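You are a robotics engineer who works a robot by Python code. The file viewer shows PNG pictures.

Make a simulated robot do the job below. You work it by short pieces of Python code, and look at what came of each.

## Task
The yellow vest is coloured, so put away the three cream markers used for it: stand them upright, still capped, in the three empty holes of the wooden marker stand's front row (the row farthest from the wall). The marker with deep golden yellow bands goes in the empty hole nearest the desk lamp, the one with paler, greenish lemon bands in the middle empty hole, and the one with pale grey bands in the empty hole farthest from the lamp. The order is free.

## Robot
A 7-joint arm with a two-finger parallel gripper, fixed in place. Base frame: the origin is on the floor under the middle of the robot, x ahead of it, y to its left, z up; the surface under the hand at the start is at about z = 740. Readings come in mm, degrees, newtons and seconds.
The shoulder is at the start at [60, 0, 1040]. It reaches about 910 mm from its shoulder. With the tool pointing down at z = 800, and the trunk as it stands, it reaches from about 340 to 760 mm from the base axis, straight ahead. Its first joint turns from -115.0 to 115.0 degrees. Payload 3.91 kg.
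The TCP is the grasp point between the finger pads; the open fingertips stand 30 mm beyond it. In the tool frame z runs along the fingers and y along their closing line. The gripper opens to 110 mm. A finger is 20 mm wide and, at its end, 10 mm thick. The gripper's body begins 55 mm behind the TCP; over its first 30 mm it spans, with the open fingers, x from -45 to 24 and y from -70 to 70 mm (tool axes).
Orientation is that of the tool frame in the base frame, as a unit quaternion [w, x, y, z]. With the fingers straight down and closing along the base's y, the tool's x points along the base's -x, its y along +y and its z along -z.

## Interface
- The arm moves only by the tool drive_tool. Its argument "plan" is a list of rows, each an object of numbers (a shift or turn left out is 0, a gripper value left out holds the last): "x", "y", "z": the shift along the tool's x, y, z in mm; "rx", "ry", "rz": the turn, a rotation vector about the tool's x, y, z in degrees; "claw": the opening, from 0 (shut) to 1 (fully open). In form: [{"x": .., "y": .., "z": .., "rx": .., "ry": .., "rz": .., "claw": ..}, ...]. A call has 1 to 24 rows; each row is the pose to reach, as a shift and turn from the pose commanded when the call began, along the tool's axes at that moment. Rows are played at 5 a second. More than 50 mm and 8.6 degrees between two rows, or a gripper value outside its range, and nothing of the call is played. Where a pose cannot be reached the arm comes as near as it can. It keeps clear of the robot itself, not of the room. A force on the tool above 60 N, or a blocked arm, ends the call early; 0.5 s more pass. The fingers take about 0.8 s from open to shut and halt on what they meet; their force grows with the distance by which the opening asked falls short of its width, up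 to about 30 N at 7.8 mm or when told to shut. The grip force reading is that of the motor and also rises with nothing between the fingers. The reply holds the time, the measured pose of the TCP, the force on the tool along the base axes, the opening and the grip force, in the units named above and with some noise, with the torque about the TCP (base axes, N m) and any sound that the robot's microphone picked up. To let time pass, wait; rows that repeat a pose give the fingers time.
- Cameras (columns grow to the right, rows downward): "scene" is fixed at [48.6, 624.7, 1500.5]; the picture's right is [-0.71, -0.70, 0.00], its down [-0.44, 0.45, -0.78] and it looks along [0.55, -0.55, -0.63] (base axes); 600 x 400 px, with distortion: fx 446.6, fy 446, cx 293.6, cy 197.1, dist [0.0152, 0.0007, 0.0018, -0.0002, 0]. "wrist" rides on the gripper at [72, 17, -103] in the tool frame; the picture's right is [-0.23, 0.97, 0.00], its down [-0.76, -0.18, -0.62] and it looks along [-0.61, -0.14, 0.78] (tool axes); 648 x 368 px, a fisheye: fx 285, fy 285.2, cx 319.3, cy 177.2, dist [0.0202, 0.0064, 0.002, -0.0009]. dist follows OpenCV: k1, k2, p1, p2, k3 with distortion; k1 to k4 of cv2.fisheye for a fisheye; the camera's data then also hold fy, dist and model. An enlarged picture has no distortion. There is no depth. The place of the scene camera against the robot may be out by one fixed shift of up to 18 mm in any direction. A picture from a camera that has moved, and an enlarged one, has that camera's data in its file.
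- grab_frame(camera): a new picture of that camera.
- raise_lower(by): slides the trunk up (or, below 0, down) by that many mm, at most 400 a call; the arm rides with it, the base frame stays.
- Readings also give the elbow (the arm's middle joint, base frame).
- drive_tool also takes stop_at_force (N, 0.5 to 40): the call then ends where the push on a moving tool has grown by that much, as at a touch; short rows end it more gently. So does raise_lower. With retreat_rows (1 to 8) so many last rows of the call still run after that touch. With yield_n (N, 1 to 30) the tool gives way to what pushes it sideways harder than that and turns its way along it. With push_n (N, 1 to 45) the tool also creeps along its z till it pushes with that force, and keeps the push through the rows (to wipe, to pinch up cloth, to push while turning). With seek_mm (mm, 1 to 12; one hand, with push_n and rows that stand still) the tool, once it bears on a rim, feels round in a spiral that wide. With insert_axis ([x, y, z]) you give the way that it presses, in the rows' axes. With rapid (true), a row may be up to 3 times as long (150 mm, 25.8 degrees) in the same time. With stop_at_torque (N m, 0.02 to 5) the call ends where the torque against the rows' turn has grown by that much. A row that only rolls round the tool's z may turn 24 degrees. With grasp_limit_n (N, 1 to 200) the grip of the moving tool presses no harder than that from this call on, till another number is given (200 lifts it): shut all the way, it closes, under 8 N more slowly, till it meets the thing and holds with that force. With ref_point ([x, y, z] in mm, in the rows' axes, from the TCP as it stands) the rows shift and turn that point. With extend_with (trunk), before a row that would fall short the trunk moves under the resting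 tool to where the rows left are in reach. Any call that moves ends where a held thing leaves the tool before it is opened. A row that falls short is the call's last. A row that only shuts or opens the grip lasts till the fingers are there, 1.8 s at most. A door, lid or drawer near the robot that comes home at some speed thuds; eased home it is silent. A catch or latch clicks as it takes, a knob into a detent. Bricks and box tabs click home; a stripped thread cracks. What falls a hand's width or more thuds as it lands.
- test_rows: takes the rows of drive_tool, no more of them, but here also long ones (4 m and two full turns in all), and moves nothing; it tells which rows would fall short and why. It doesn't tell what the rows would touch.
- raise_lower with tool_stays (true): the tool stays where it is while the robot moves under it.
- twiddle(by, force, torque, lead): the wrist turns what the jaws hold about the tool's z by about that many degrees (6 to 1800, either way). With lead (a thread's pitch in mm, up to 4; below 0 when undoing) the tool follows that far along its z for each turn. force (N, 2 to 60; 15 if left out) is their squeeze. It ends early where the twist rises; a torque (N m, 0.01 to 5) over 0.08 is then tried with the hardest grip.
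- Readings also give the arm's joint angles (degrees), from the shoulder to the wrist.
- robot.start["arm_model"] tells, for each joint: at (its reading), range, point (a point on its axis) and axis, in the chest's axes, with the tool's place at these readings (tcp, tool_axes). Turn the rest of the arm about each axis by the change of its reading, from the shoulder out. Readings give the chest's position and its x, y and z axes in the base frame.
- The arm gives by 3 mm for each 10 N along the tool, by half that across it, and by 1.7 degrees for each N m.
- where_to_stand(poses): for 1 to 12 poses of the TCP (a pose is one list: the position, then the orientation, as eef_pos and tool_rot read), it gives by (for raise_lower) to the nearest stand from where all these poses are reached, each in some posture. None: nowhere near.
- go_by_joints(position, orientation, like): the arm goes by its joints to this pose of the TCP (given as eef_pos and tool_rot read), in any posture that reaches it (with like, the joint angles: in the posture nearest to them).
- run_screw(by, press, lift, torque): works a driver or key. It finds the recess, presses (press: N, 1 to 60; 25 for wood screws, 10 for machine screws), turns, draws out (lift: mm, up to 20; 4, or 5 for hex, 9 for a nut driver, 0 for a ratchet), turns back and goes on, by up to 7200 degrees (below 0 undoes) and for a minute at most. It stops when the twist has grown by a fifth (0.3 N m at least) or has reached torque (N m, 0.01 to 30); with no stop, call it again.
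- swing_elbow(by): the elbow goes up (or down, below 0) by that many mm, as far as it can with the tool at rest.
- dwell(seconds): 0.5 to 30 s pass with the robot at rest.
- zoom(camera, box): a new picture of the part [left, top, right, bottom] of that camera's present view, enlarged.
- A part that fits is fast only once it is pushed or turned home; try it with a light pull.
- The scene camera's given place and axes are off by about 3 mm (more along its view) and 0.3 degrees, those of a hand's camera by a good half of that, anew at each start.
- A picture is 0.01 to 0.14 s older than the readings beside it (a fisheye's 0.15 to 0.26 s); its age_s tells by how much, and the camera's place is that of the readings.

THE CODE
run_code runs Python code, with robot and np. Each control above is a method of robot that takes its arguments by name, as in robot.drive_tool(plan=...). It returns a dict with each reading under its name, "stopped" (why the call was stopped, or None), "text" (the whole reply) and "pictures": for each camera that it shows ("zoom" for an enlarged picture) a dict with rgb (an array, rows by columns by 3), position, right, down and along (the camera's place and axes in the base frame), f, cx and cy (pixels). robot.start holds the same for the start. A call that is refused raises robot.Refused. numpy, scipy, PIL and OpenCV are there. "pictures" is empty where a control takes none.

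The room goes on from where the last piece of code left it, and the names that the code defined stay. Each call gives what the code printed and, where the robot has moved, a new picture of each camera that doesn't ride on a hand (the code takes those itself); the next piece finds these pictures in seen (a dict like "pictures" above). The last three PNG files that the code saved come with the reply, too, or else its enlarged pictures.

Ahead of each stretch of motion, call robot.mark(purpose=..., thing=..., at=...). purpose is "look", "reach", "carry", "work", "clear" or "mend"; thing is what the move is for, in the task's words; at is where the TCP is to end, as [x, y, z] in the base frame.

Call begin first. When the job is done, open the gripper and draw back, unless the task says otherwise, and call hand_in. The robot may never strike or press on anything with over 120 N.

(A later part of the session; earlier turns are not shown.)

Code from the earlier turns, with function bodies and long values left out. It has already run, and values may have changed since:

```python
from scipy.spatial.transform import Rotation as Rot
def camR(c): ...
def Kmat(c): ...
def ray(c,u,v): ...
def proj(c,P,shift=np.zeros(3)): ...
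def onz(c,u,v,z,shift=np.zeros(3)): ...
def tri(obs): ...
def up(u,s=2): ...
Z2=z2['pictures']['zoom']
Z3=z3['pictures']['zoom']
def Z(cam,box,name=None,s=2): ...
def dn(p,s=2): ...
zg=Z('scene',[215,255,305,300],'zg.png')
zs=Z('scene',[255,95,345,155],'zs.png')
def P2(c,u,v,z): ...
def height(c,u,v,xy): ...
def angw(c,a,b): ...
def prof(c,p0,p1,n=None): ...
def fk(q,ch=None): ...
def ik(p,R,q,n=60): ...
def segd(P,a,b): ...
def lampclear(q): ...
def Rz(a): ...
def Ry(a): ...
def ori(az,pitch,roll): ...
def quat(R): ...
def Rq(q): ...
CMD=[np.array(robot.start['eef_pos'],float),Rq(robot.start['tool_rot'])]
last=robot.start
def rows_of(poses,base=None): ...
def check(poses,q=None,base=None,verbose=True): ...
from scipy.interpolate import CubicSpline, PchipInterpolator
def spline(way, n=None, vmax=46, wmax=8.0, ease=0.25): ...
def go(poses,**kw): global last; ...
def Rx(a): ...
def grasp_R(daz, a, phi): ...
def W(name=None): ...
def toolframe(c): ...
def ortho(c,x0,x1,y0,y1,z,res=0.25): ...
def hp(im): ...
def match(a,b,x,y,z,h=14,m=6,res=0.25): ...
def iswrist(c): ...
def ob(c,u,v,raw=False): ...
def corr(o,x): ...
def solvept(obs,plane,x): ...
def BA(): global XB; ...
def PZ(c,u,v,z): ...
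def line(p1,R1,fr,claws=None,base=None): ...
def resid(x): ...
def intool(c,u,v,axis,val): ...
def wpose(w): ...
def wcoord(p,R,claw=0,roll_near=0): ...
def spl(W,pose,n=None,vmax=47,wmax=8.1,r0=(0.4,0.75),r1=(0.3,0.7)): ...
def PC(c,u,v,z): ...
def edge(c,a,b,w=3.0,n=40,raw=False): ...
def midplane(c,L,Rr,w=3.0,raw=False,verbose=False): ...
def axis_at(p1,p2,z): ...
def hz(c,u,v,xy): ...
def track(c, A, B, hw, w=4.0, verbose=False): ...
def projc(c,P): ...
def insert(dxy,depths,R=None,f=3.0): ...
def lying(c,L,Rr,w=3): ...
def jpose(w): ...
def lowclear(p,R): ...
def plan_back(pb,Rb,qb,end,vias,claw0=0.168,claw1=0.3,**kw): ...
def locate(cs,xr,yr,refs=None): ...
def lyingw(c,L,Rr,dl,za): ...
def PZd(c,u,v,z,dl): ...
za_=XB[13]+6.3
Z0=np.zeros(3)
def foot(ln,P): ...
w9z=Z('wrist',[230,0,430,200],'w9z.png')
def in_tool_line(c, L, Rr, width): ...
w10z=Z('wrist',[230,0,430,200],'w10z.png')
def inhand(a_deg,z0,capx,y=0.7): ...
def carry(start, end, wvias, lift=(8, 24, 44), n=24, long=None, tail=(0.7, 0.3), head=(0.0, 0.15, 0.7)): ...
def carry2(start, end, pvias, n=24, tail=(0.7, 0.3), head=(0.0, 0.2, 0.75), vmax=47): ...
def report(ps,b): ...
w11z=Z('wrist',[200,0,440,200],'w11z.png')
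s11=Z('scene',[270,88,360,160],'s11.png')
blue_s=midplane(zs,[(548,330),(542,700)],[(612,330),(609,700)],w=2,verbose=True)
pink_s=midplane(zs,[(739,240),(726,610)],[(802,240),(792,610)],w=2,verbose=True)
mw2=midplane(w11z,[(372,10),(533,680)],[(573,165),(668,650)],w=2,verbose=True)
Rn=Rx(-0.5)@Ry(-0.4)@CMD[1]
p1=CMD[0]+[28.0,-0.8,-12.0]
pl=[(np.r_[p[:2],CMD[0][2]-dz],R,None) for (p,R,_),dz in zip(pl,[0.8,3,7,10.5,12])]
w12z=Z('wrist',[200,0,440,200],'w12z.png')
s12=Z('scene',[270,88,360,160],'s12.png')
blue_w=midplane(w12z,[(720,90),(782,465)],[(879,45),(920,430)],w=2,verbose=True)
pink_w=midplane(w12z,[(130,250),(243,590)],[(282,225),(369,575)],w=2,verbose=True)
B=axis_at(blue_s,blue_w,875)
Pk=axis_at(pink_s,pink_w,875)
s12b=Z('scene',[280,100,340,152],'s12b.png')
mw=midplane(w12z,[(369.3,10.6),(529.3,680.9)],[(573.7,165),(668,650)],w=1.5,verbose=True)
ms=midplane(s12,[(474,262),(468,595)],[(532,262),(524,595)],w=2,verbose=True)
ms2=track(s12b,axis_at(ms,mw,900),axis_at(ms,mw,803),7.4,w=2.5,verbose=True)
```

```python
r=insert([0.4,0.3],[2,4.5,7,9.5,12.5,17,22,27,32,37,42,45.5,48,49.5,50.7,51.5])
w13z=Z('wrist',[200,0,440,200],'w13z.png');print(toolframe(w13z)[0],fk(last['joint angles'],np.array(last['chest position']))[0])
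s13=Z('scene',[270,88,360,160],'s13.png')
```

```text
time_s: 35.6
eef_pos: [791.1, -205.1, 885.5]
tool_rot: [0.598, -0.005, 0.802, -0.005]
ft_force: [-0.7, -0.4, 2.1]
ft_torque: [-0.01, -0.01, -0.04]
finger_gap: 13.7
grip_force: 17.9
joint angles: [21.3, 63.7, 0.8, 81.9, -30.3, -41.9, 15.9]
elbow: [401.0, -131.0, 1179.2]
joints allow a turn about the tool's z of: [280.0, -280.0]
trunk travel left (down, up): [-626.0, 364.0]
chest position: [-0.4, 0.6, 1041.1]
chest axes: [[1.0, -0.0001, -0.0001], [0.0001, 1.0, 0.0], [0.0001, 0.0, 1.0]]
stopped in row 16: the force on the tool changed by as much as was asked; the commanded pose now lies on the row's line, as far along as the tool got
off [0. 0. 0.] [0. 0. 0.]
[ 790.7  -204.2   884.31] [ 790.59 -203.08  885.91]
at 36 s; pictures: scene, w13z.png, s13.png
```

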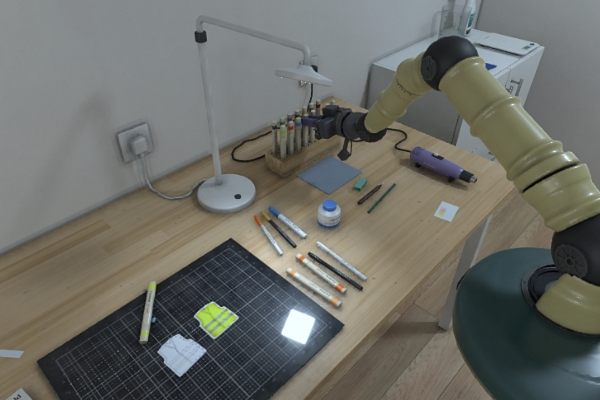

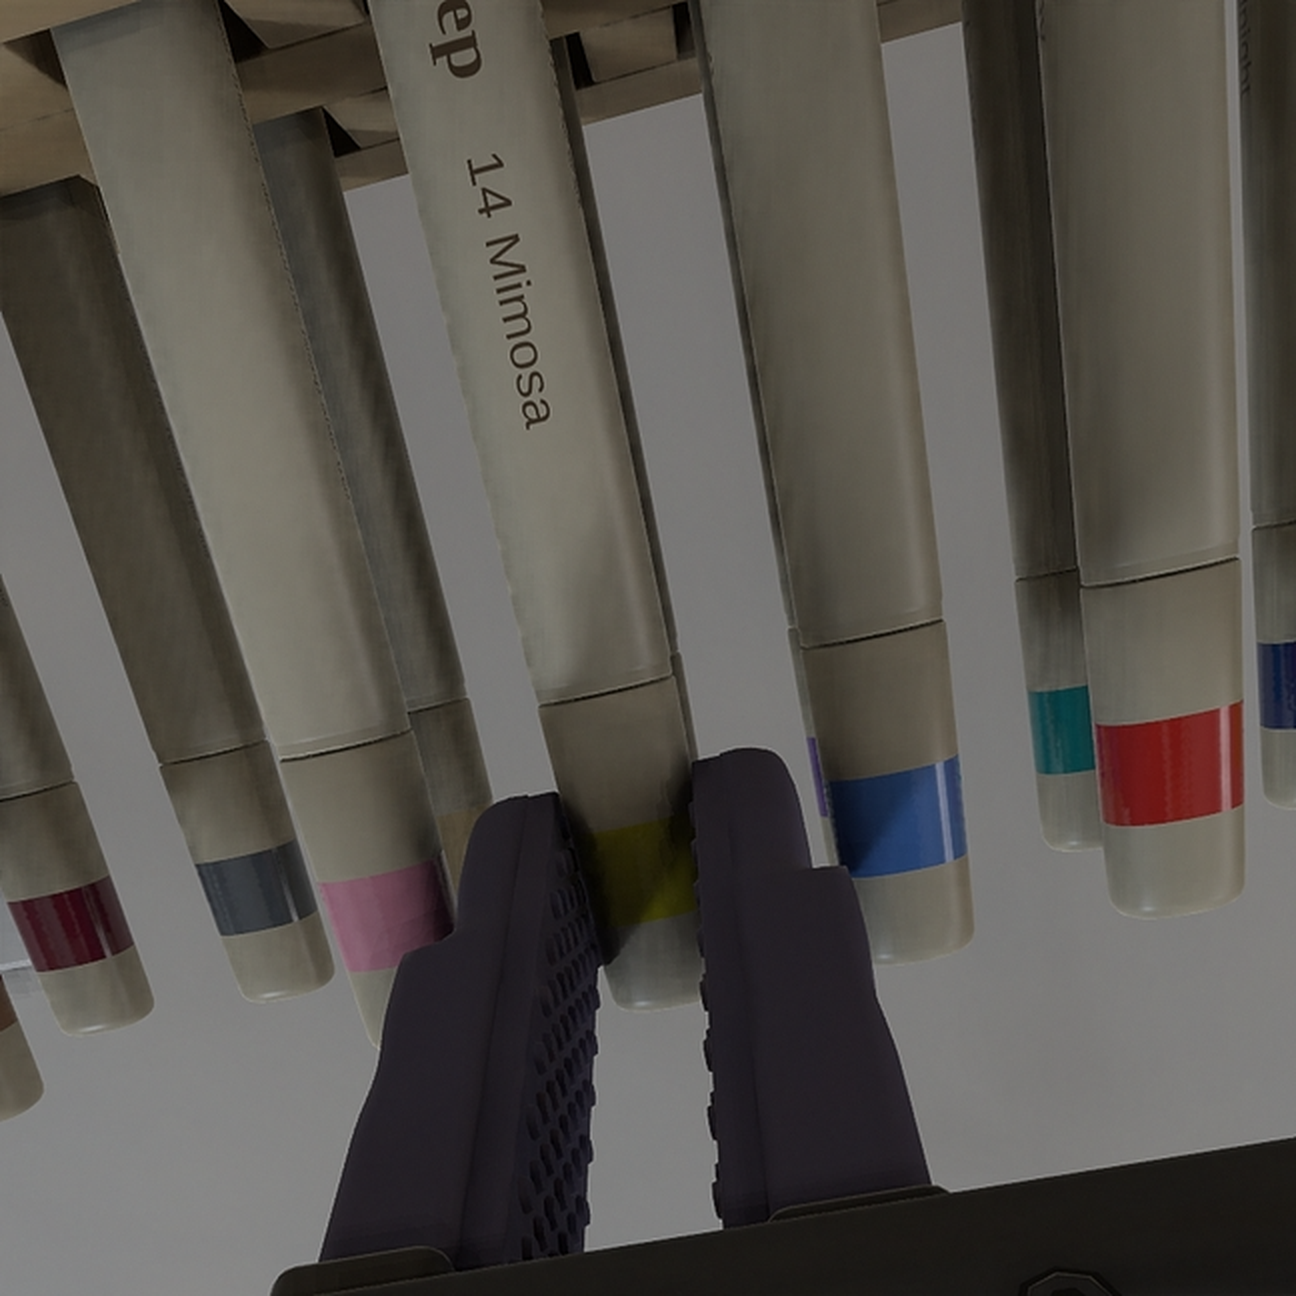

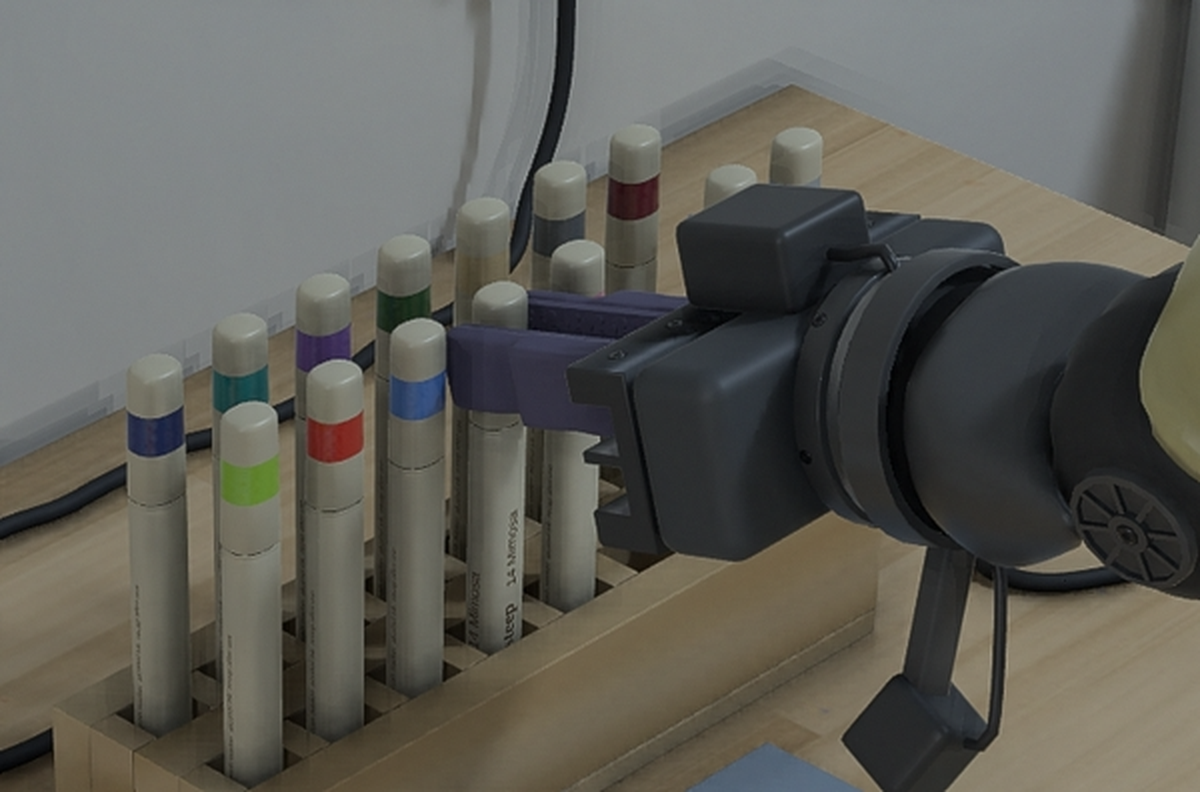

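```python
CMD[0]=np.array([p1[0]+0.4,p1[1]+0.3,885.2]);CMD[1]=Rn.copy()
p0,R0=CMD[0].copy(),CMD[1].copy();back=np.array([-0.956,0,0.292]);pb=p0+back*55
robot.mark(purpose='clear',thing='marker with deep golden yellow bands',at=[float(v) for v in pb])
r=go([(p0,R0,0.167)]+[(p0+back*d,R0,0.167) for d in (6,22,43,55)])
s14=Z('scene',[260,90,350,165],'s14.png')
zm2=Z('scene',[100,275,190,370],'zm2.png')
for c,L,Rr,e,h in [(w9z,[(711,10),(633,620)],[(909,10),(786,635)],(706,655),36.3-1.2),(w10z,[(729,10),(641,645)],[(936,10),(802,665)],(719,683),33.0)]:
    pt,Rt=toolframe(c);a3=in_tool_line(c,L,Rr,15.5)@Rt.T+pt;print(a3)
    zz=a3[:,2].mean();ln=lyingw(c,L,Rr,Z0,zz);print(foot(ln,PZd(c,*e,zz,Z0)),np.degrees(np.arctan(-ln[0][0]/ln[0][1])),pt)
```

```text
time_s: 37.1
eef_pos: [739.0, -204.0, 900.8]
tool_rot: [0.598, -0.004, 0.801, -0.005]
ft_force: [-0.6, -0.3, 0.0]
ft_torque: [0.01, -0.01, 0.01]
finger_gap: 18.1
grip_force: 0.1
joint angles: [22.7, 57.3, -0.1, 95.5, -29.3, -49.0, 12.8]
elbow: [377.2, -131.0, 1220.4]
joints allow a turn about the tool's z of: [300.0, -280.0]
trunk travel left (down, up): [-626.0, 364.0]
chest position: [-0.3, 0.6, 1041.1]
chest axes: [[1.0, -0.0001, -0.0002], [0.0001, 1.0, 0.0], [0.0002, 0.0, 1.0]]
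off [-0.81  0.8  -0.46] [-0.23 -0.09  0.03]
[[637.8  442.85 754.59]
 [600.99 471.69 742.64]]
[599.44 473.17 748.62] -38.45988238790029 [578.49 497.95 781.75]
[[635.51 440.81 757.23]
 [598.1  470.05 745.74]]
[596.67 471.51 751.49] -38.52992165902417 [577.95 496.16 778.97]
at 37 s; pictures: scene, s14.png, zm2.png
```

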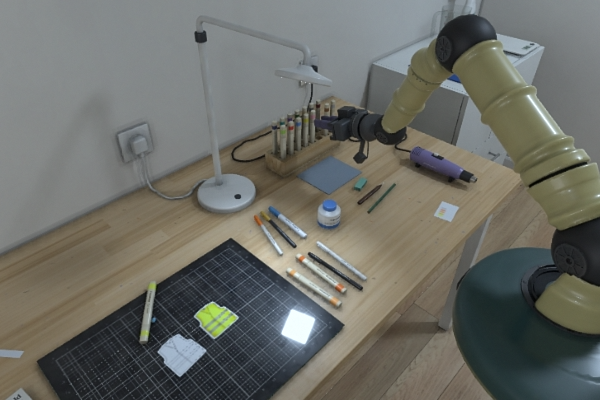

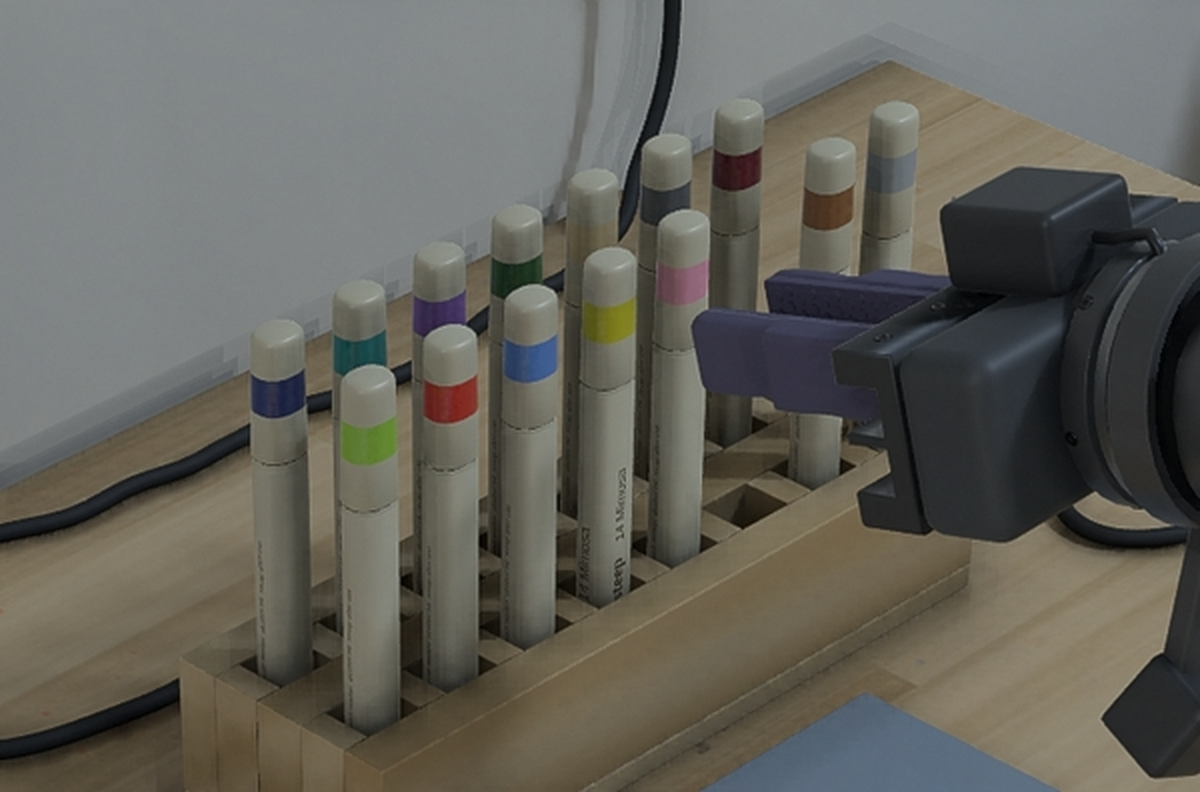

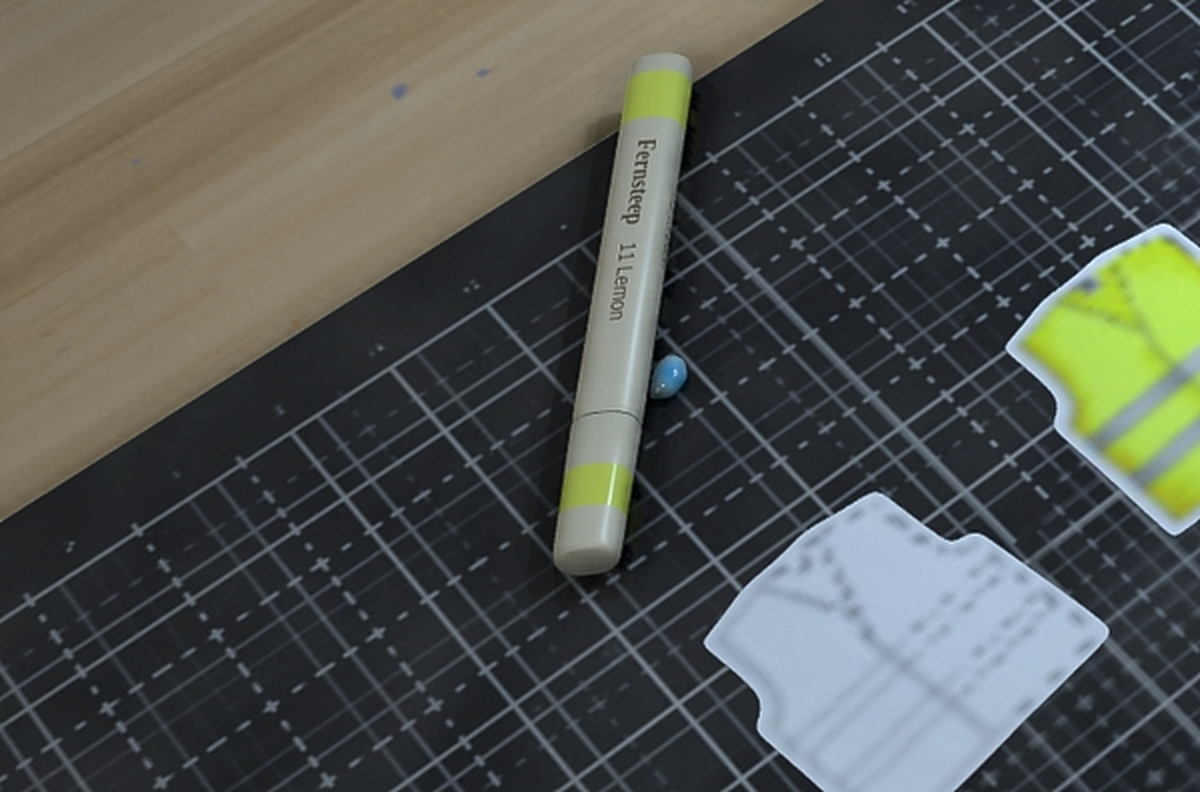

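```python
LE=np.array([598,472.3,752.8]);LAZ=-38.4;Dl=np.array([np.cos(np.radians(LAZ)),np.sin(np.radians(LAZ)),0])
for phi in (5.5,6,6.5,7):
    Rl=grasp_R(LAZ,0,phi);gl=LE+Dl*13-Rl@np.array([0,0,26.4]);print(phi,gl,np.linalg.norm(gl-205*Rl[:,2]-[59.6,0.6,1041.3]))
Rl=grasp_R(LAZ,0,6.5);gl=LE+Dl*13-Rl@np.array([0,0,26.4]);hl=gl-Rl[:,2]*45
def reach2(start,end,pvias,n,c0,c1,sign=-1):
    p0,R0=start;p1,R1=end
    rv=Rot.from_matrix(R1@R0.T).as_rotvec()
    if sign*(R0.T@rv)[2]<0: rv=rv*(1-2*np.pi/np.linalg.norm(rv))
    v=np.ones(n);v[:2]=[0.35,0.75];v[-2:]=[0.7,0.3];u=np.cumsum(v)/v.sum()
    P=np.array([p0]+list(pvias)+[p1],float);t=np.r_[0,np.cumsum(np.linalg.norm(np.diff(P,axis=0),axis=1))]
    f=PchipInterpolator(t,P);tt=np.linspace(0,t[-1],400);D=f(tt);s=np.r_[0,np.cumsum(np.linalg.norm(np.diff(D,axis=0),axis=1))]
    w=np.ones(n);w[:2]=[0.35,0.75];w[-3:]=[0.85,0.6,0.28];ss=np.cumsum(w)/w.sum()*s[-1]
    return [(f(np.interp(ss[i],s,tt)),Rot.from_rotvec(rv*u[i]).as_matrix()@R0,c0+(c1-c0)*min(1,u[i]*1.5)) for i in range(n)]
ps=reach2(CMD,(hl,Rl),[[660,-155,905],[570,-30,905],[515,130,895],[510,290,875],[560,410,845]],21,0.167,0.29)
q=check(ps);print([int(lowclear(p,R)) for p,R,_ in ps]);print(robot.test_rows(plan=rows_of(ps+[(gl,Rl)]))['text'])
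print(ik(gl,Rl,q))
```

```text
5.5 [606.62 462.24 779.08] 698.9565985290087
6 [606.47 462.06 779.06] 697.0134567055552
6.5 [606.33 461.88 779.03] 695.0740227567231
7 [606.19 461.7  779.  ] 693.1384761214206
[ 726.6 -198.6  902. ] step 15 mm 2.7 deg q [ 23.  56.  -1.  98. -32. -50.  12.] err 0.000 lamp 136
[ 699.2 -183.7  903.7] step 31 mm 5.7 deg q [ 23.  53.  -2. 104. -35. -53.   9.] err 0.000 lamp 142
[ 665.3 -159.6  905. ] step 42 mm 7.6 deg q [ 22.  50.  -3. 111. -40. -57.   4.] err 0.000 lamp 146
[ 635.7 -130.3  905. ] step 42 mm 7.6 deg q [ 21.  48.  -5. 118. -43. -59.  -1.] err 0.000 lamp 145
[609.9 -97.6 905. ] step 42 mm 7.6 deg q [ 18.  45.  -6. 123. -45. -59.  -7.] err 0.000 lamp 141
[587.3 -62.6 905. ] step 42 mm 7.6 deg q [ 15.  43.  -7. 128. -46. -59. -12.] err 0.000 lamp 130
[567.9 -25.7 905. ] step 42 mm 7.6 deg q [ 11.  41.  -7. 131. -47. -57. -17.] err 0.000 lamp 118
[550.1  11.9 903.9] step 42 mm 7.6 deg q [  6.  39.  -7. 134. -47. -54. -22.] err 0.000 lamp 111
[533.9  50.3 901.5] step 42 mm 7.6 deg q [  1.  37.  -7. 136. -45. -51. -26.] err 0.000 lamp 108
[521.4  89.8 898.4] step 42 mm 7.6 deg q [ -5.  35.  -6. 137. -44. -46. -29.] err 0.000 lamp 104
[515.  130.8 894.9] step 42 mm 7.6 deg q [-11.  35.  -5. 135. -43. -39. -31.] err 0.000 lamp 97
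[512.8 172.2 891. ] step 42 mm 7.6 deg q [-16.  35.  -4. 132. -43. -32. -31.] err 0.000 lamp 92
[511.3 213.6 886.2] step 42 mm 7.6 deg q [-20.  35.  -1. 127. -46. -24. -30.] err 0.000 lamp 95
[510.3 254.9 880.6] step 42 mm 7.6 deg q [-21.  37.   4. 122. -51. -14. -27.] err 0.000 lamp 105
[510.2 296.  873.9] step 42 mm 7.6 deg q [-17.  40.  16. 115. -60.  -1. -24.] err 0.000 lamp 116
[519.5 335.7 865.8] step 42 mm 7.6 deg q [-10.  48.  34. 105. -62.  17. -31.] err 0.000 lamp 102
[537.1 372.2 856.6] step 42 mm 7.6 deg q [-10.  57.  43.  93. -58.  31. -44.] err 0.000 lamp 85
[558.  406.8 846.1] step 42 mm 7.6 deg q [-13.  64.  47.  79. -55.  43. -56.] err 0.000 lamp 84
[578.3 433.7 835.6] step 35 mm 7.6 deg q [-18.  71.  49.  63. -53.  55. -69.] err 0.000 lamp 99
[595.  450.5 827.6] step 25 mm 5.3 deg q [-24.  77.  50.  47. -52.  64. -80.] err 0.000 lamp 127
[603.2 457.9 823.7] step 12 mm 2.3 deg q [-27.  80.  50.  38. -52.  69. -86.] err 0.000 lamp 149
[834, 838, 842, 847, 852, 859, 867, 874, 880, 878, 873, 868, 862, 855, 847, 838, 828, 817, 806, 797, 793]
every row is in reach
(array([-29.16,  85.59,  49.57,  31.5 , -52.3 ,  67.71, -87.94]), np.float64(2.1568480171167633e-06))
at 37 s; pictures: scene
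```

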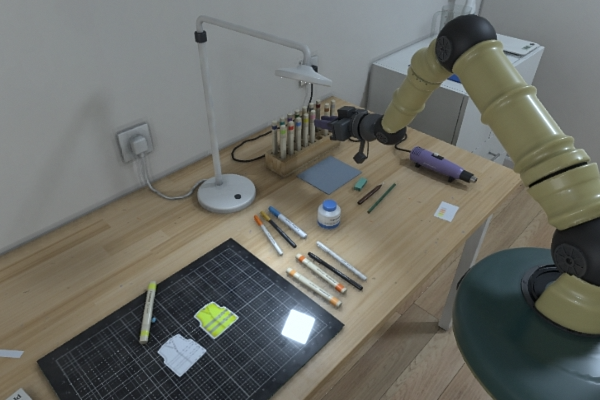

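```python
def jway(qs,c0,c1,**kw):
    n=len(qs);return spl([np.r_[q,c0+(c1-c0)*min(1,1.5*i/(n-1))] for i,q in enumerate(qs)],jpose,vmax=48.5,wmax=8.45,**kw)
chest=np.array([-0.3,0.6,1041.1])
qa,_=ik(CMD[0],CMD[1],last['joint angles']);qe,e=ik(hl,Rl,[-41,76,0,38,0,62,-100]);print(qa,qe,e)
ps=jway([qa,[8,42,0,130,-12,-58,-18],[-16,33,0,134,-3,-32,-52],[-35,42,0,108,0,15,-82],qe],0.167,0.29,r0=(0.4,0.8),r1=(0.3,0.7))
ps[-1]=(hl,Rl,0.29)
q=check(ps);print(len(ps),[int(lowclear(p,R)) for p,R,_ in ps])
```

```text
[ 22.96  57.5    0.    94.9  -29.73 -48.51  13.35] [ -39.41   74.6     0.95   37.22    0.5    61.83 -102.2 ] 6.91260154460989e-08
[ 729.2 -188.9  902.3] step 19 mm 1.0 deg q [ 22.  56.  -0.  99. -28. -50.  11.] err 0.000 lamp 125
[ 705.4 -158.9  902.9] step 38 mm 2.4 deg q [ 19.  53.  -1. 106. -25. -53.   7.] err 0.000 lamp 112
[ 672.9 -123.8  902.7] step 48 mm 3.9 deg q [ 15.  50.  -2. 115. -21. -56.   1.] err 0.000 lamp 101
[639.8 -89.5 904.3] step 48 mm 5.1 deg q [ 11.  46.  -4. 123. -18. -58.  -4.] err 0.000 lamp 96
[614.  -53.5 912.1] step 45 mm 7.0 deg q [  5.  43.  -5. 129. -14. -59. -11.] err 0.000 lamp 94
[609.3 -18.3 926.9] step 38 mm 8.1 deg q [  0.  41.  -6. 131. -12. -58. -18.] err 0.000 lamp 83
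[602.1  18.2 933.9] step 38 mm 8.1 deg q [ -5.  38.  -7. 132. -10. -55. -24.] err 0.000 lamp 69
[590.6  52.9 933.9] step 37 mm 8.2 deg q [-10.  36.  -8. 133.  -9. -50. -29.] err 0.000 lamp 67
[575.7  84.2 929.2] step 35 mm 8.2 deg q [-15.  35.  -9. 133.  -9. -45. -34.] err 0.000 lamp 73
[558.4 111.8 921.3] step 34 mm 8.3 deg q [-19.  34.  -9. 134.  -9. -40. -38.] err 0.000 lamp 85
[539.6 135.6 910.7] step 32 mm 8.3 deg q [-23.  33.  -9. 134. -10. -34. -42.] err 0.000 lamp 100
[521.4 156.8 898.5] step 30 mm 8.3 deg q [-26.  33.  -9. 134. -11. -29. -45.] err 0.000 lamp 115
[507.7 180.  887.7] step 29 mm 8.3 deg q [-29.  34.  -9. 132. -12. -23. -47.] err 0.000 lamp 125
[498.4 205.3 878.2] step 29 mm 8.3 deg q [-31.  35.  -8. 129. -15. -17. -49.] err 0.000 lamp 131
[492.9 232.4 870.2] step 29 mm 8.3 deg q [-32.  36.  -5. 125. -18.  -9. -51.] err 0.000 lamp 139
[490.5 260.1 863.6] step 29 mm 8.3 deg q [-32.  38.  -1. 120. -21.  -1. -52.] err 0.000 lamp 146
[491.  286.7 858.6] step 27 mm 8.3 deg q [-29.  40.   6. 113. -24.   9. -55.] err 0.000 lamp 152
[495.2 310.7 855.1] step 25 mm 8.3 deg q [-26.  44.  13. 106. -26.  19. -60.] err 0.000 lamp 154
[518.7 347.2 849.1] step 44 mm 7.1 deg q [-25.  50.  18.  93. -27.  31. -67.] err 0.000 lamp 151
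[547.  384.9 842.1] step 48 mm 5.3 deg q [-26.  57.  21.  79. -27.  40. -73.] err 0.000 lamp 146
[575.6 422.2 834. ] step 48 mm 5.1 deg q [-28.  65.  24.  62. -27.  50. -81.] err 0.000 lamp 148
[595.3 448.  827.2] step 33 mm 4.2 deg q [-31.  72.  26.  46. -27.  59. -88.] err 0.000 lamp 159
[603.2 457.9 823.7] step 13 mm 2.3 deg q [-32.  76.  27.  37. -27.  64. -93.] err 0.000 lamp 170
23 [834, 837, 841, 847, 859, 874, 887, 897, 904, 902, 890, 876, 863, 852, 843, 836, 830, 825, 819, 812, 804, 797, 793]
at 37 s; pictures: none, as the robot has not moved
```

```python
def score(ps):
    q=np.array(last['joint angles']);Q=[q];lc=[]
    for p,R,_ in ps: q,e=ik(p,R,q);Q.append(q);lc.append(lampclear(q))
    Q=np.array(Q);return np.abs(np.diff(Q,axis=0)).sum(0),min(lc),Q[-1]
best=None
for a5 in (-3,8,16):
  for b5 in (0,10,18,26):
    c=jway([qa,[8,43,0,130,-12+a5/2,-58,-18-a5/3],[-16,35,0,133,a5,-32,-52-a5*0.8],[-35,44,0,105,b5,17,-82-b5*0.9],qe],0.167,0.29,r0=(0.4,0.8),r1=(0.3,0.7));c[-1]=(hl,Rl,0.29)
    tv,lc,qf=score(c);print(a5,b5,len(c),tv.round(0),round(lc),qf.round(0))
    if len(c)<=24 and lc>60 and (best is None or tv[[0,2,4]].sum()<best[0]): best=(tv[[0,2,4]].sum(),c)
ps=best[1];q=check(ps);print(len(ps),[int(lowclear(p,R)) for p,R,_ in ps],robot.test_rows(plan=rows_of(ps))['text'])
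```

```text
-3 0 23 [ 68.  63.  45. 133.  39. 132. 105.] 75 [-32.  76.  27.  37. -28.  64. -92.]
-3 10 23 [ 76.  63.  48. 133.  39. 133. 105.] 75 [-32.  77.  29.  37. -29.  64. -92.]
-3 18 23 [ 81.  63.  53. 133.  40. 133. 104.] 75 [-32.  77.  30.  37. -30.  64. -92.]
-3 26 24 [ 86.  63.  59. 133.  41. 133. 104.] 75 [-31.  77.  30.  37. -31.  64. -91.]
8 0 23 [ 64.  62.  48. 133.  53. 132. 106.] 75 [-33.  76.  24.  37. -24.  63. -94.]
8 10 23 [ 72.  62.  49. 133.  54. 132. 106.] 75 [-33.  76.  25.  37. -25.  64. -93.]
8 18 23 [ 78.  62.  53. 133.  53. 132. 106.] 75 [-33.  76.  26.  37. -27.  64. -93.]
8 26 24 [ 84.  62.  58. 133.  53. 132. 105.] 74 [-32.  76.  27.  37. -27.  64. -93.]
16 0 23 [ 62.  61.  51. 133.  61. 131. 108.] 75 [-34.  76.  21.  37. -21.  63. -95.]
16 10 23 [ 70.  61.  51. 133.  63. 131. 107.] 75 [-34.  76.  22.  37. -22.  63. -94.]
16 18 23 [ 76.  61.  54. 133.  64. 131. 107.] 75 [-33.  76.  23.  37. -24.  63. -94.]
16 26 24 [ 82.  61.  58. 133.  63. 132. 106.] 75 [-33.  76.  24.  37. -24.  63. -94.]
[ 728.9 -189.1  901. ] step 19 mm 1.0 deg q [ 22.  56.  -0.  99. -28. -50.  11.] err 0.000 lamp 126
[ 705.2 -159.4  899.3] step 38 mm 2.4 deg q [ 19.  54.  -1. 106. -26. -53.   7.] err 0.000 lamp 114
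[ 673.1 -124.3  896.6] step 48 mm 3.8 deg q [ 16.  51.  -2. 114. -22. -56.   2.] err 0.000 lamp 104
[640.2 -89.9 895.8] step 48 mm 4.9 deg q [ 12.  48.  -3. 122. -19. -58.  -3.] err 0.000 lamp 98
[612.9 -53.6 900.9] step 46 mm 6.7 deg q [  7.  44.  -4. 129. -16. -59. -10.] err 0.000 lamp 94
[608.1 -18.2 915.4] step 39 mm 8.0 deg q [  1.  42.  -6. 131. -13. -58. -16.] err 0.000 lamp 87
[602.6  19.2 922.2] step 38 mm 8.1 deg q [ -5.  40.  -7. 132. -11. -55. -22.] err 0.000 lamp 78
[591.8  54.8 921.4] step 37 mm 8.1 deg q [-10.  38.  -7. 132. -10. -50. -28.] err 0.000 lamp 75
[577.1  86.9 916. ] step 36 mm 8.2 deg q [-15.  37.  -8. 133.  -9. -45. -32.] err 0.000 lamp 81
[559.7 114.8 907.5] step 34 mm 8.2 deg q [-19.  36.  -9. 133.  -9. -39. -36.] err 0.000 lamp 92
[540.8 138.2 896.7] step 32 mm 8.3 deg q [-23.  35.  -9. 133. -10. -34. -39.] err 0.000 lamp 106
[522.8 158.8 884.8] step 30 mm 8.3 deg q [-26.  35.  -9. 133. -11. -29. -42.] err 0.000 lamp 116
[509.6 181.1 874.5] step 28 mm 8.3 deg q [-29.  36.  -9. 131. -13. -23. -45.] err 0.000 lamp 123
[501.1 205.6 865.8] step 27 mm 8.3 deg q [-31.  37.  -7. 128. -15. -16. -47.] err 0.000 lamp 129
[496.8 232.  858.8] step 28 mm 8.3 deg q [-32.  38.  -5. 124. -18.  -9. -49.] err 0.000 lamp 136
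[495.9 259.6 853.4] step 28 mm 8.3 deg q [-31.  40.  -0. 118. -22.  -1. -51.] err 0.000 lamp 143
[497.7 286.7 849.8] step 27 mm 8.3 deg q [-29.  42.   6. 112. -25.   9. -54.] err 0.000 lamp 148
[501.5 311.2 848.1] step 25 mm 8.3 deg q [-26.  45.  13. 105. -27.  19. -59.] err 0.000 lamp 150
[521.6 345.9 844.3] step 40 mm 7.6 deg q [-25.  51.  18.  93. -28.  31. -66.] err 0.000 lamp 147
[549.3 383.8 838.5] step 47 mm 5.7 deg q [-26.  57.  22.  79. -28.  40. -73.] err 0.000 lamp 143
[577.2 421.6 831.7] step 47 mm 5.4 deg q [-28.  65.  25.  62. -28.  51. -81.] err 0.000 lamp 145
[596.1 447.8 826.2] step 33 mm 4.5 deg q [-30.  73.  27.  46. -28.  59. -88.] err 0.000 lamp 158
[603.2 457.9 823.7] step 13 mm 2.3 deg q [-32.  76.  27.  37. -28.  64. -92.] err 0.000 lamp 169
23 [833, 834, 836, 840, 849, 864, 877, 886, 892, 888, 875, 861, 850, 840, 832, 825, 821, 819, 814, 808, 801, 796, 793] every row is in reach
at 37 s; pictures: scene
```

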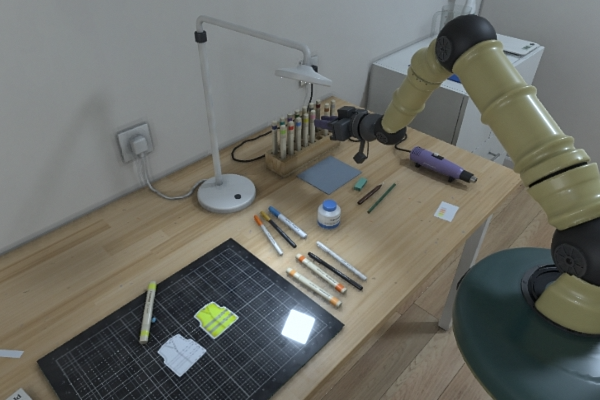

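```python
robot.mark(purpose='reach',thing='marker with paler, greenish lemon bands',at=[float(v) for v in gl])
r=go(ps)
w15z=Z('wrist',[230,0,430,200],'w15z.png');w15b=Z('wrist',[380,0,560,180]);w15c=Z('wrist',[120,0,300,180])
print(toolframe(w15z)[0],fk(last['joint angles'])[0])
d15=locate([w15z,w15b,w15c],range(520,700,20),range(340,580,20),refs=(zm2,zg,Z2,Z3))
```

```text
time_s: 42.2
eef_pos: [603.7, 457.4, 826.3]
tool_rot: [-0.052, 0.942, -0.331, 0.016]
ft_force: [-0.4, -0.8, -0.3]
ft_torque: [-0.01, -0.02, -0.04]
finger_gap: 31.1
grip_force: 0.1
joint angles: [-32.6, 76.3, 26.2, 36.4, -26.6, 64.7, -92.8]
elbow: [374.5, 220.6, 1100.6]
joints allow a turn about the tool's z of: [280.0, -80.0]
trunk travel left (down, up): [-626.0, 364.0]
chest position: [-0.4, 0.6, 1041.1]
chest axes: [[1.0, 0.0, -0.0001], [0.0, 1.0, 0.0001], [0.0001, -0.0001, 1.0]]
off [ 0.53 -0.49  2.56] [-0.06  0.36 -0.31]
[603.72 458.37 825.78] [603.36 457.99 826.78]
52 pts, corr [-2.11 -0.13 -0.3  -0.14  0.01 -0.2 ] med 0.29 tool [601.61 458.23 825.49]
at 42 s; pictures: scene, w15z.png
```

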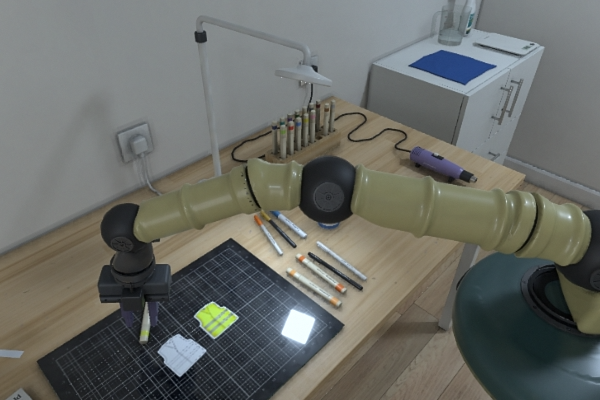

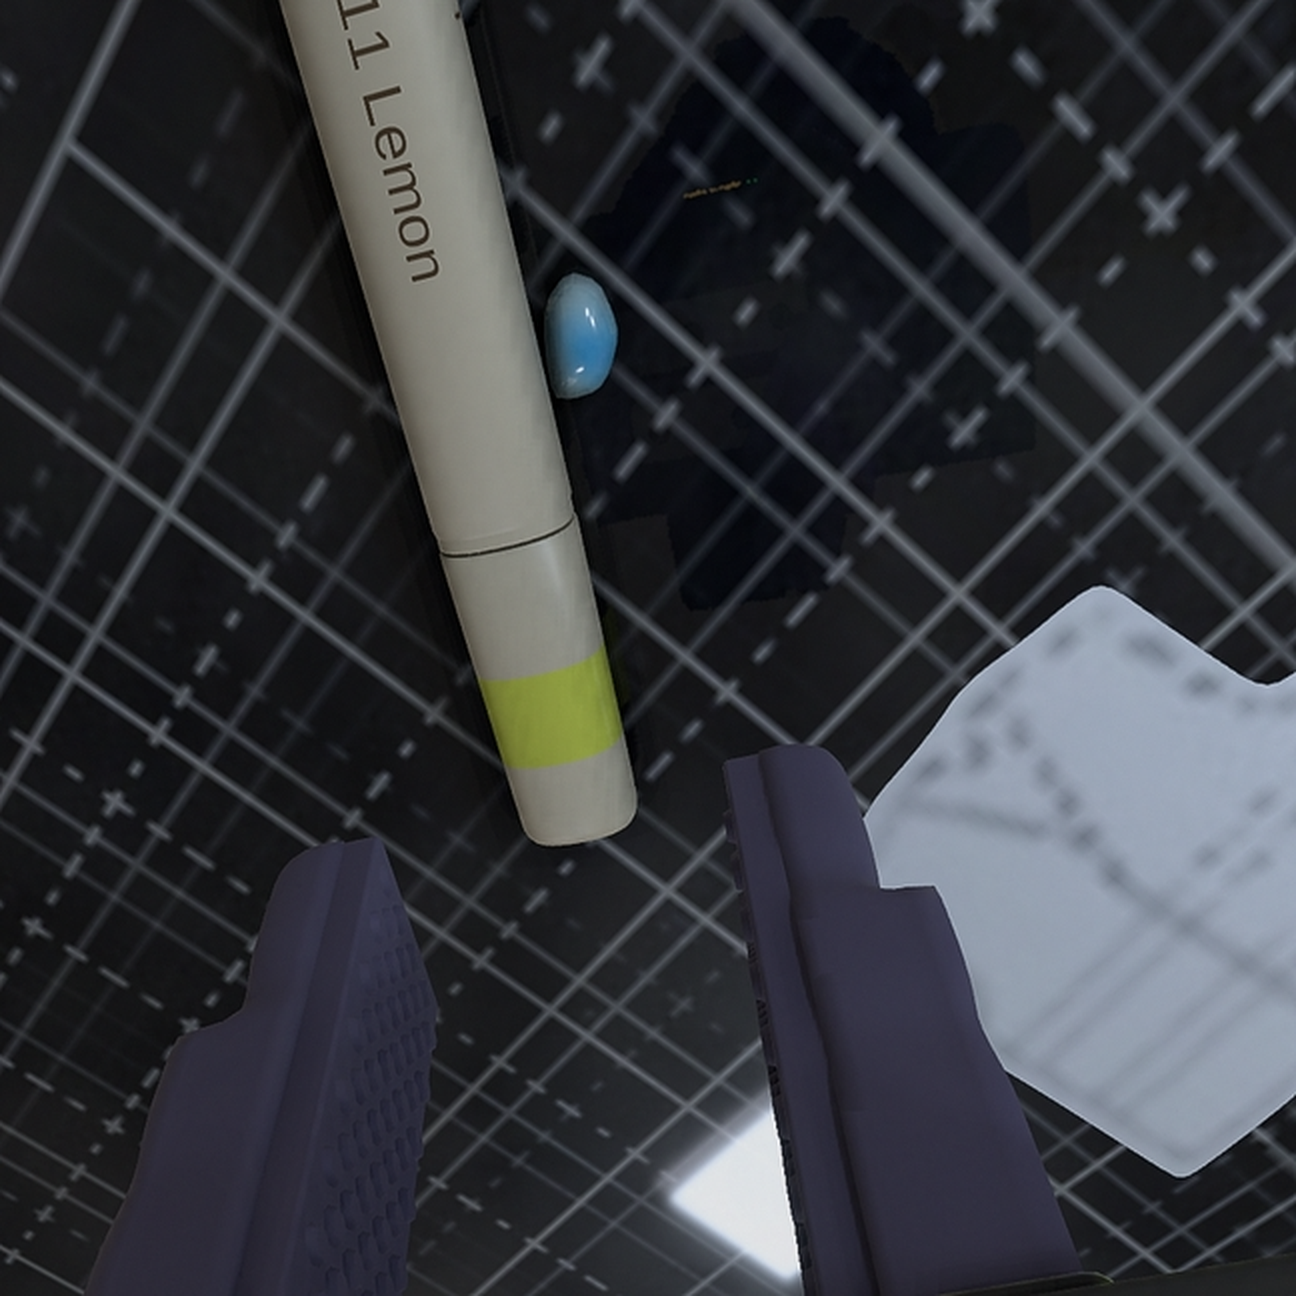

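```python
a3=in_tool_line(w15z,[(282,10),(433,520)],[(463,10),(569,485)],15.5);print(a3)
pt,Rt=toolframe(w15z)
ln=lyingw(w15z,[(282,10),(433,520)],[(463,10),(569,485)],d15,za_);a=foot(ln,PZd(w15z,584,841,za_,d15));az=np.degrees(np.arctan(-ln[0][0]/ln[0][1]))
print('cap end',a,Rt.T@(a-pt-d15),az,np.degrees(np.arctan2(Rt[1,0],Rt[0,0])),Rt[2])
```

```text
[[69.76 -1.79 70.13]
 [26.22 -1.37 70.03]]
cap end [594.65 475.42 753.4 ] [-15.97  -1.34  72.68] -38.145148277295014 -38.58234981512236 [-0.   -0.11 -0.99]
at 42 s; pictures: none, as the robot has not moved
```

```python
Rl=grasp_R(-38.1,0,6.7)
g=CMD[0]+Rt@np.array([-2.5,-2.4,46.0]);g[2]=780.0
print(g,np.linalg.norm(g-205*Rl[:,2]-[59.6,0.6,1041.3]))
pl=line(g,Rl,[0.22,0.57,0.83,0.95,1.0],[0.26,0.24,0.225,0.22,0.22])
t=robot.test_rows(plan=rows_of(pl))['text'];print(t)
if t=='every row is in reach':
    robot.mark(purpose='reach',thing='marker with paler, greenish lemon bands',at=[float(v) for v in g])
    r=go(pl)
    w16z=Z('wrist',[230,0,430,200],'w16z.png');w16b=Z('wrist',[380,0,560,180]);w16c=Z('wrist',[120,0,300,180])
    print(toolframe(w16z)[0],fk(last['joint angles'])[0])
    d16=locate([w16z,w16b,w16c],range(520,700,20),range(340,580,20),refs=(zm2,zg,Z2,Z3))
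    s16=Z('scene',[115,310,175,350],'s16.png')
```

```text
[605.68 465.23 780.  ] 695.9657608058196
every row is in reach
time_s: 43.8
eef_pos: [604.8, 464.6, 778.1]
tool_rot: [-0.055, 0.943, -0.327, 0.018]
ft_force: [-0.5, 0.1, 0.5]
ft_torque: [-0.03, 0.0, 0.01]
finger_gap: 24.5
grip_force: 0.2
joint angles: [-34.1, 82.5, 25.9, 30.7, -26.8, 63.4, -94.2]
elbow: [371.4, 230.5, 1056.5]
joints allow a turn about the tool's z of: [280.0, -80.0]
trunk travel left (down, up): [-626.0, 364.0]
chest position: [-0.3, 0.8, 1041.1]
chest axes: [[1.0, 0.0, -0.0002], [0.0, 1.0, -0.0001], [0.0002, 0.0001, 1.0]]
off [-0.88 -0.63 -1.9 ] [ 0.02  0.13 -0.14]
[604.92 464.94 778.39] [603.93 465.11 779.41]
32 pts, corr [-1.75  2.09  0.91  0.02 -0.11  0.12] med 0.21 tool [603.17 467.03 779.31]
at 44 s; pictures: scene, w16z.png, s16.png
```

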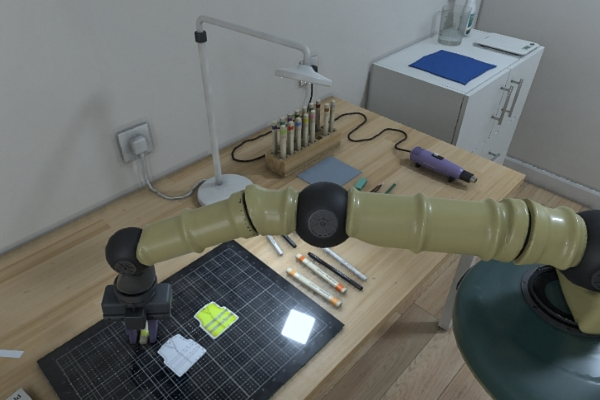

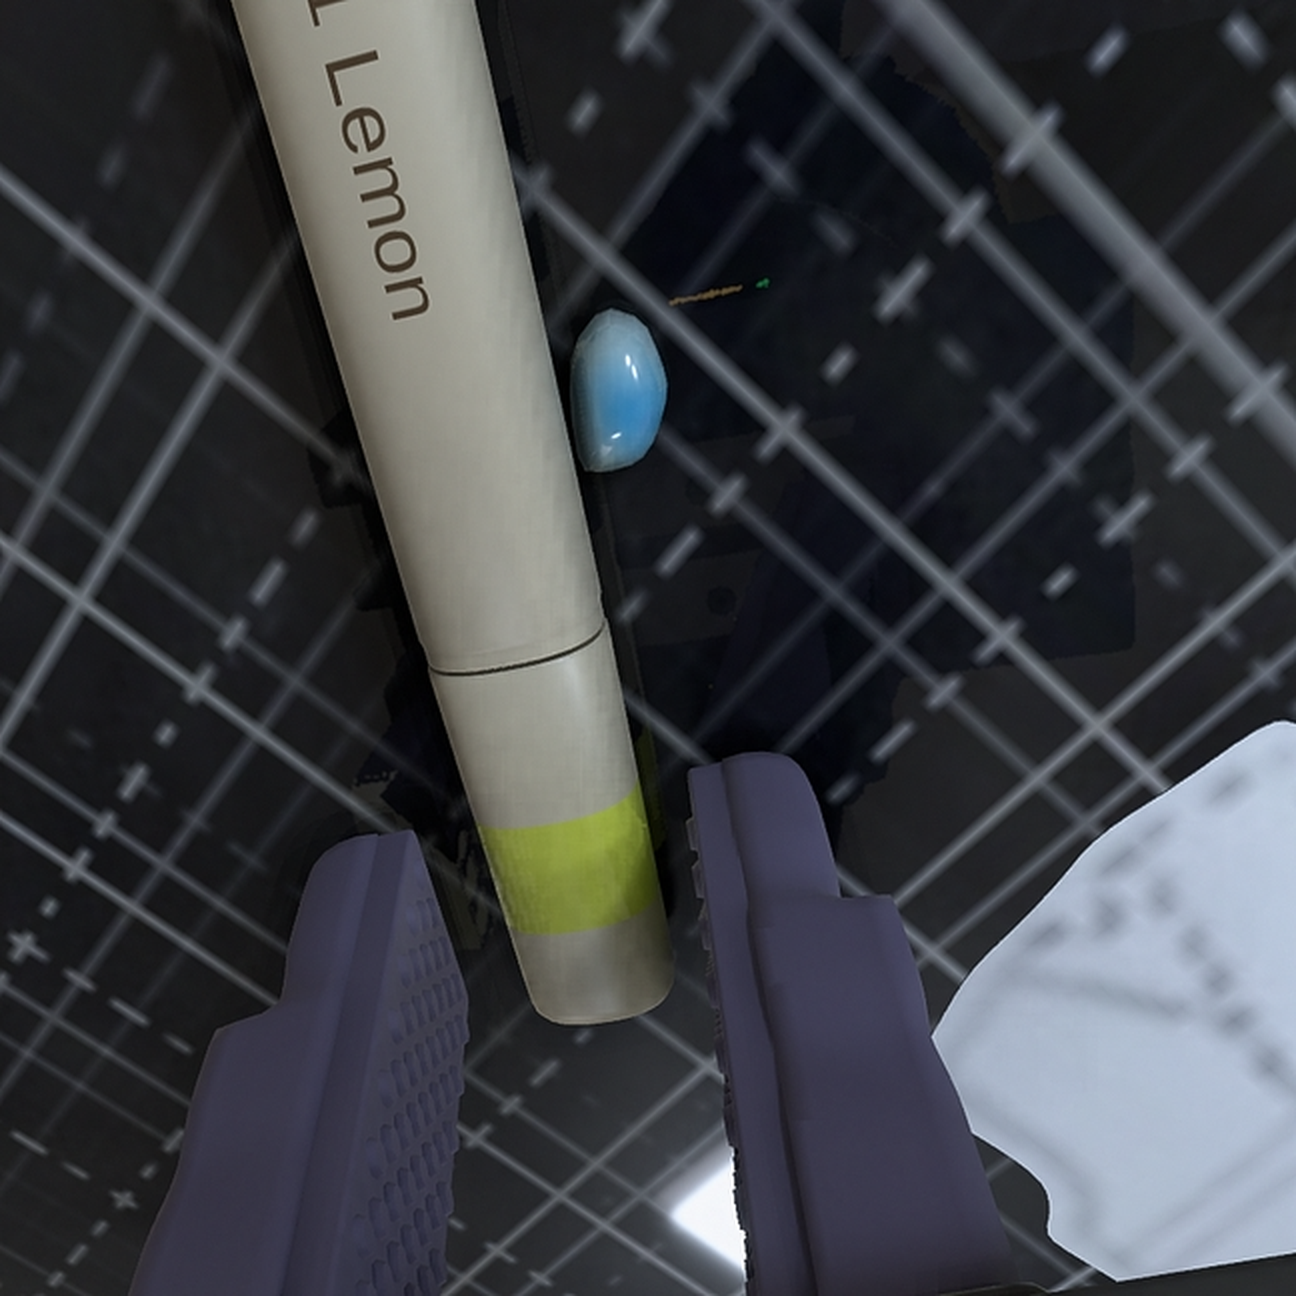

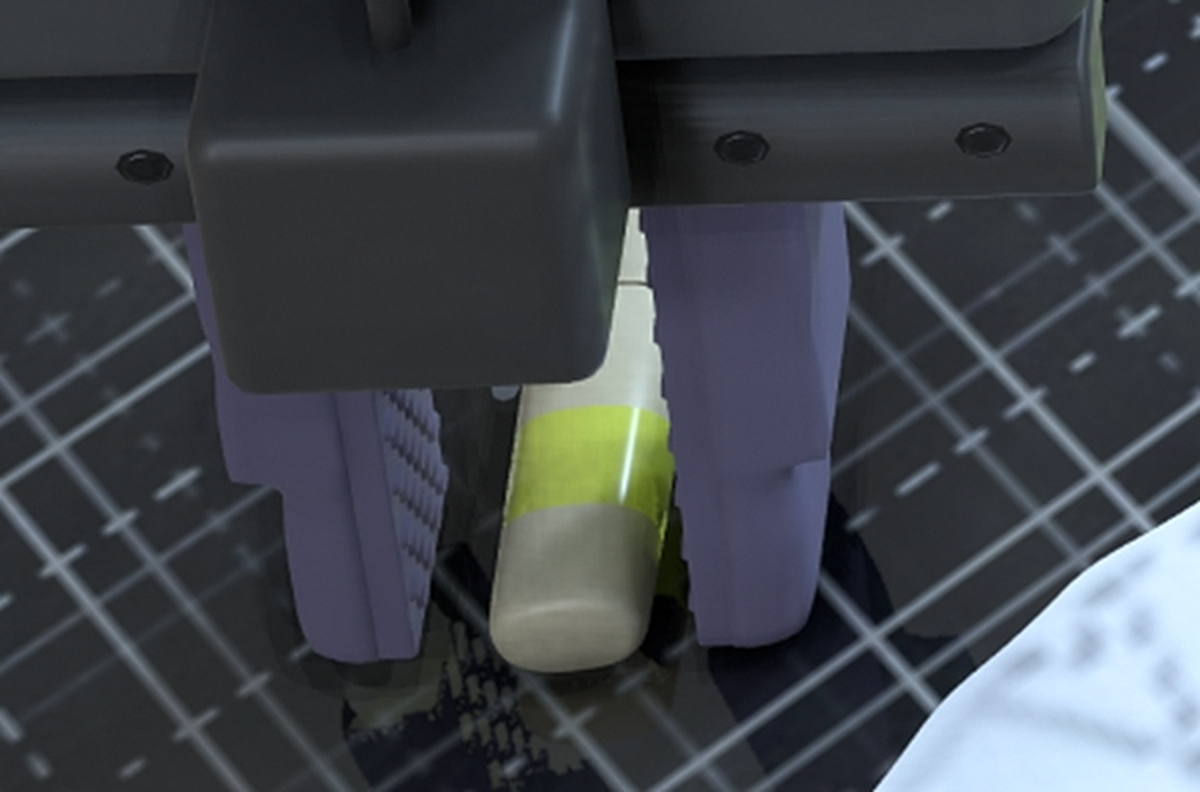

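```python
print(in_tool_line(w16z,[(236,10),(419,635)],[(476,10),(599,580)],15.5))
r=go([(CMD[0],CMD[1],0.0)],grasp_limit_n=22)
w17z=Z('wrist',[230,0,430,200],'w17z.png');s17=Z('scene',[115,310,175,350],'s17.png')
```

```text
[[70.57  2.26 24.17]
 [30.32  2.18 23.85]]
time_s: 44.7
eef_pos: [605.1, 464.7, 778.6]
tool_rot: [-0.054, 0.943, -0.327, 0.019]
ft_force: [-0.6, -0.7, 0.9]
mean force: [0.4, -0.28, 0.41]
ft_torque: [0.0, -0.03, -0.01]
finger_gap: 13.9
grip_force: 17.5
joint angles: [-34.3, 82.6, 25.9, 30.2, -26.8, 63.7, -94.3]
elbow: [371.8, 232.1, 1055.3]
joints allow a turn about the tool's z of: [280.0, -80.0]
trunk travel left (down, up): [-626.0, 364.0]
chest position: [-0.4, 0.7, 1041.1]
chest axes: [[1.0, 0.0, -0.0001], [0.0, 1.0, -0.0001], [0.0001, 0.0001, 1.0]]
off [-0.58 -0.53 -1.4 ] [-0.12  0.06 -0.15]
at 45 s; pictures: scene, w17z.png, s17.png
```

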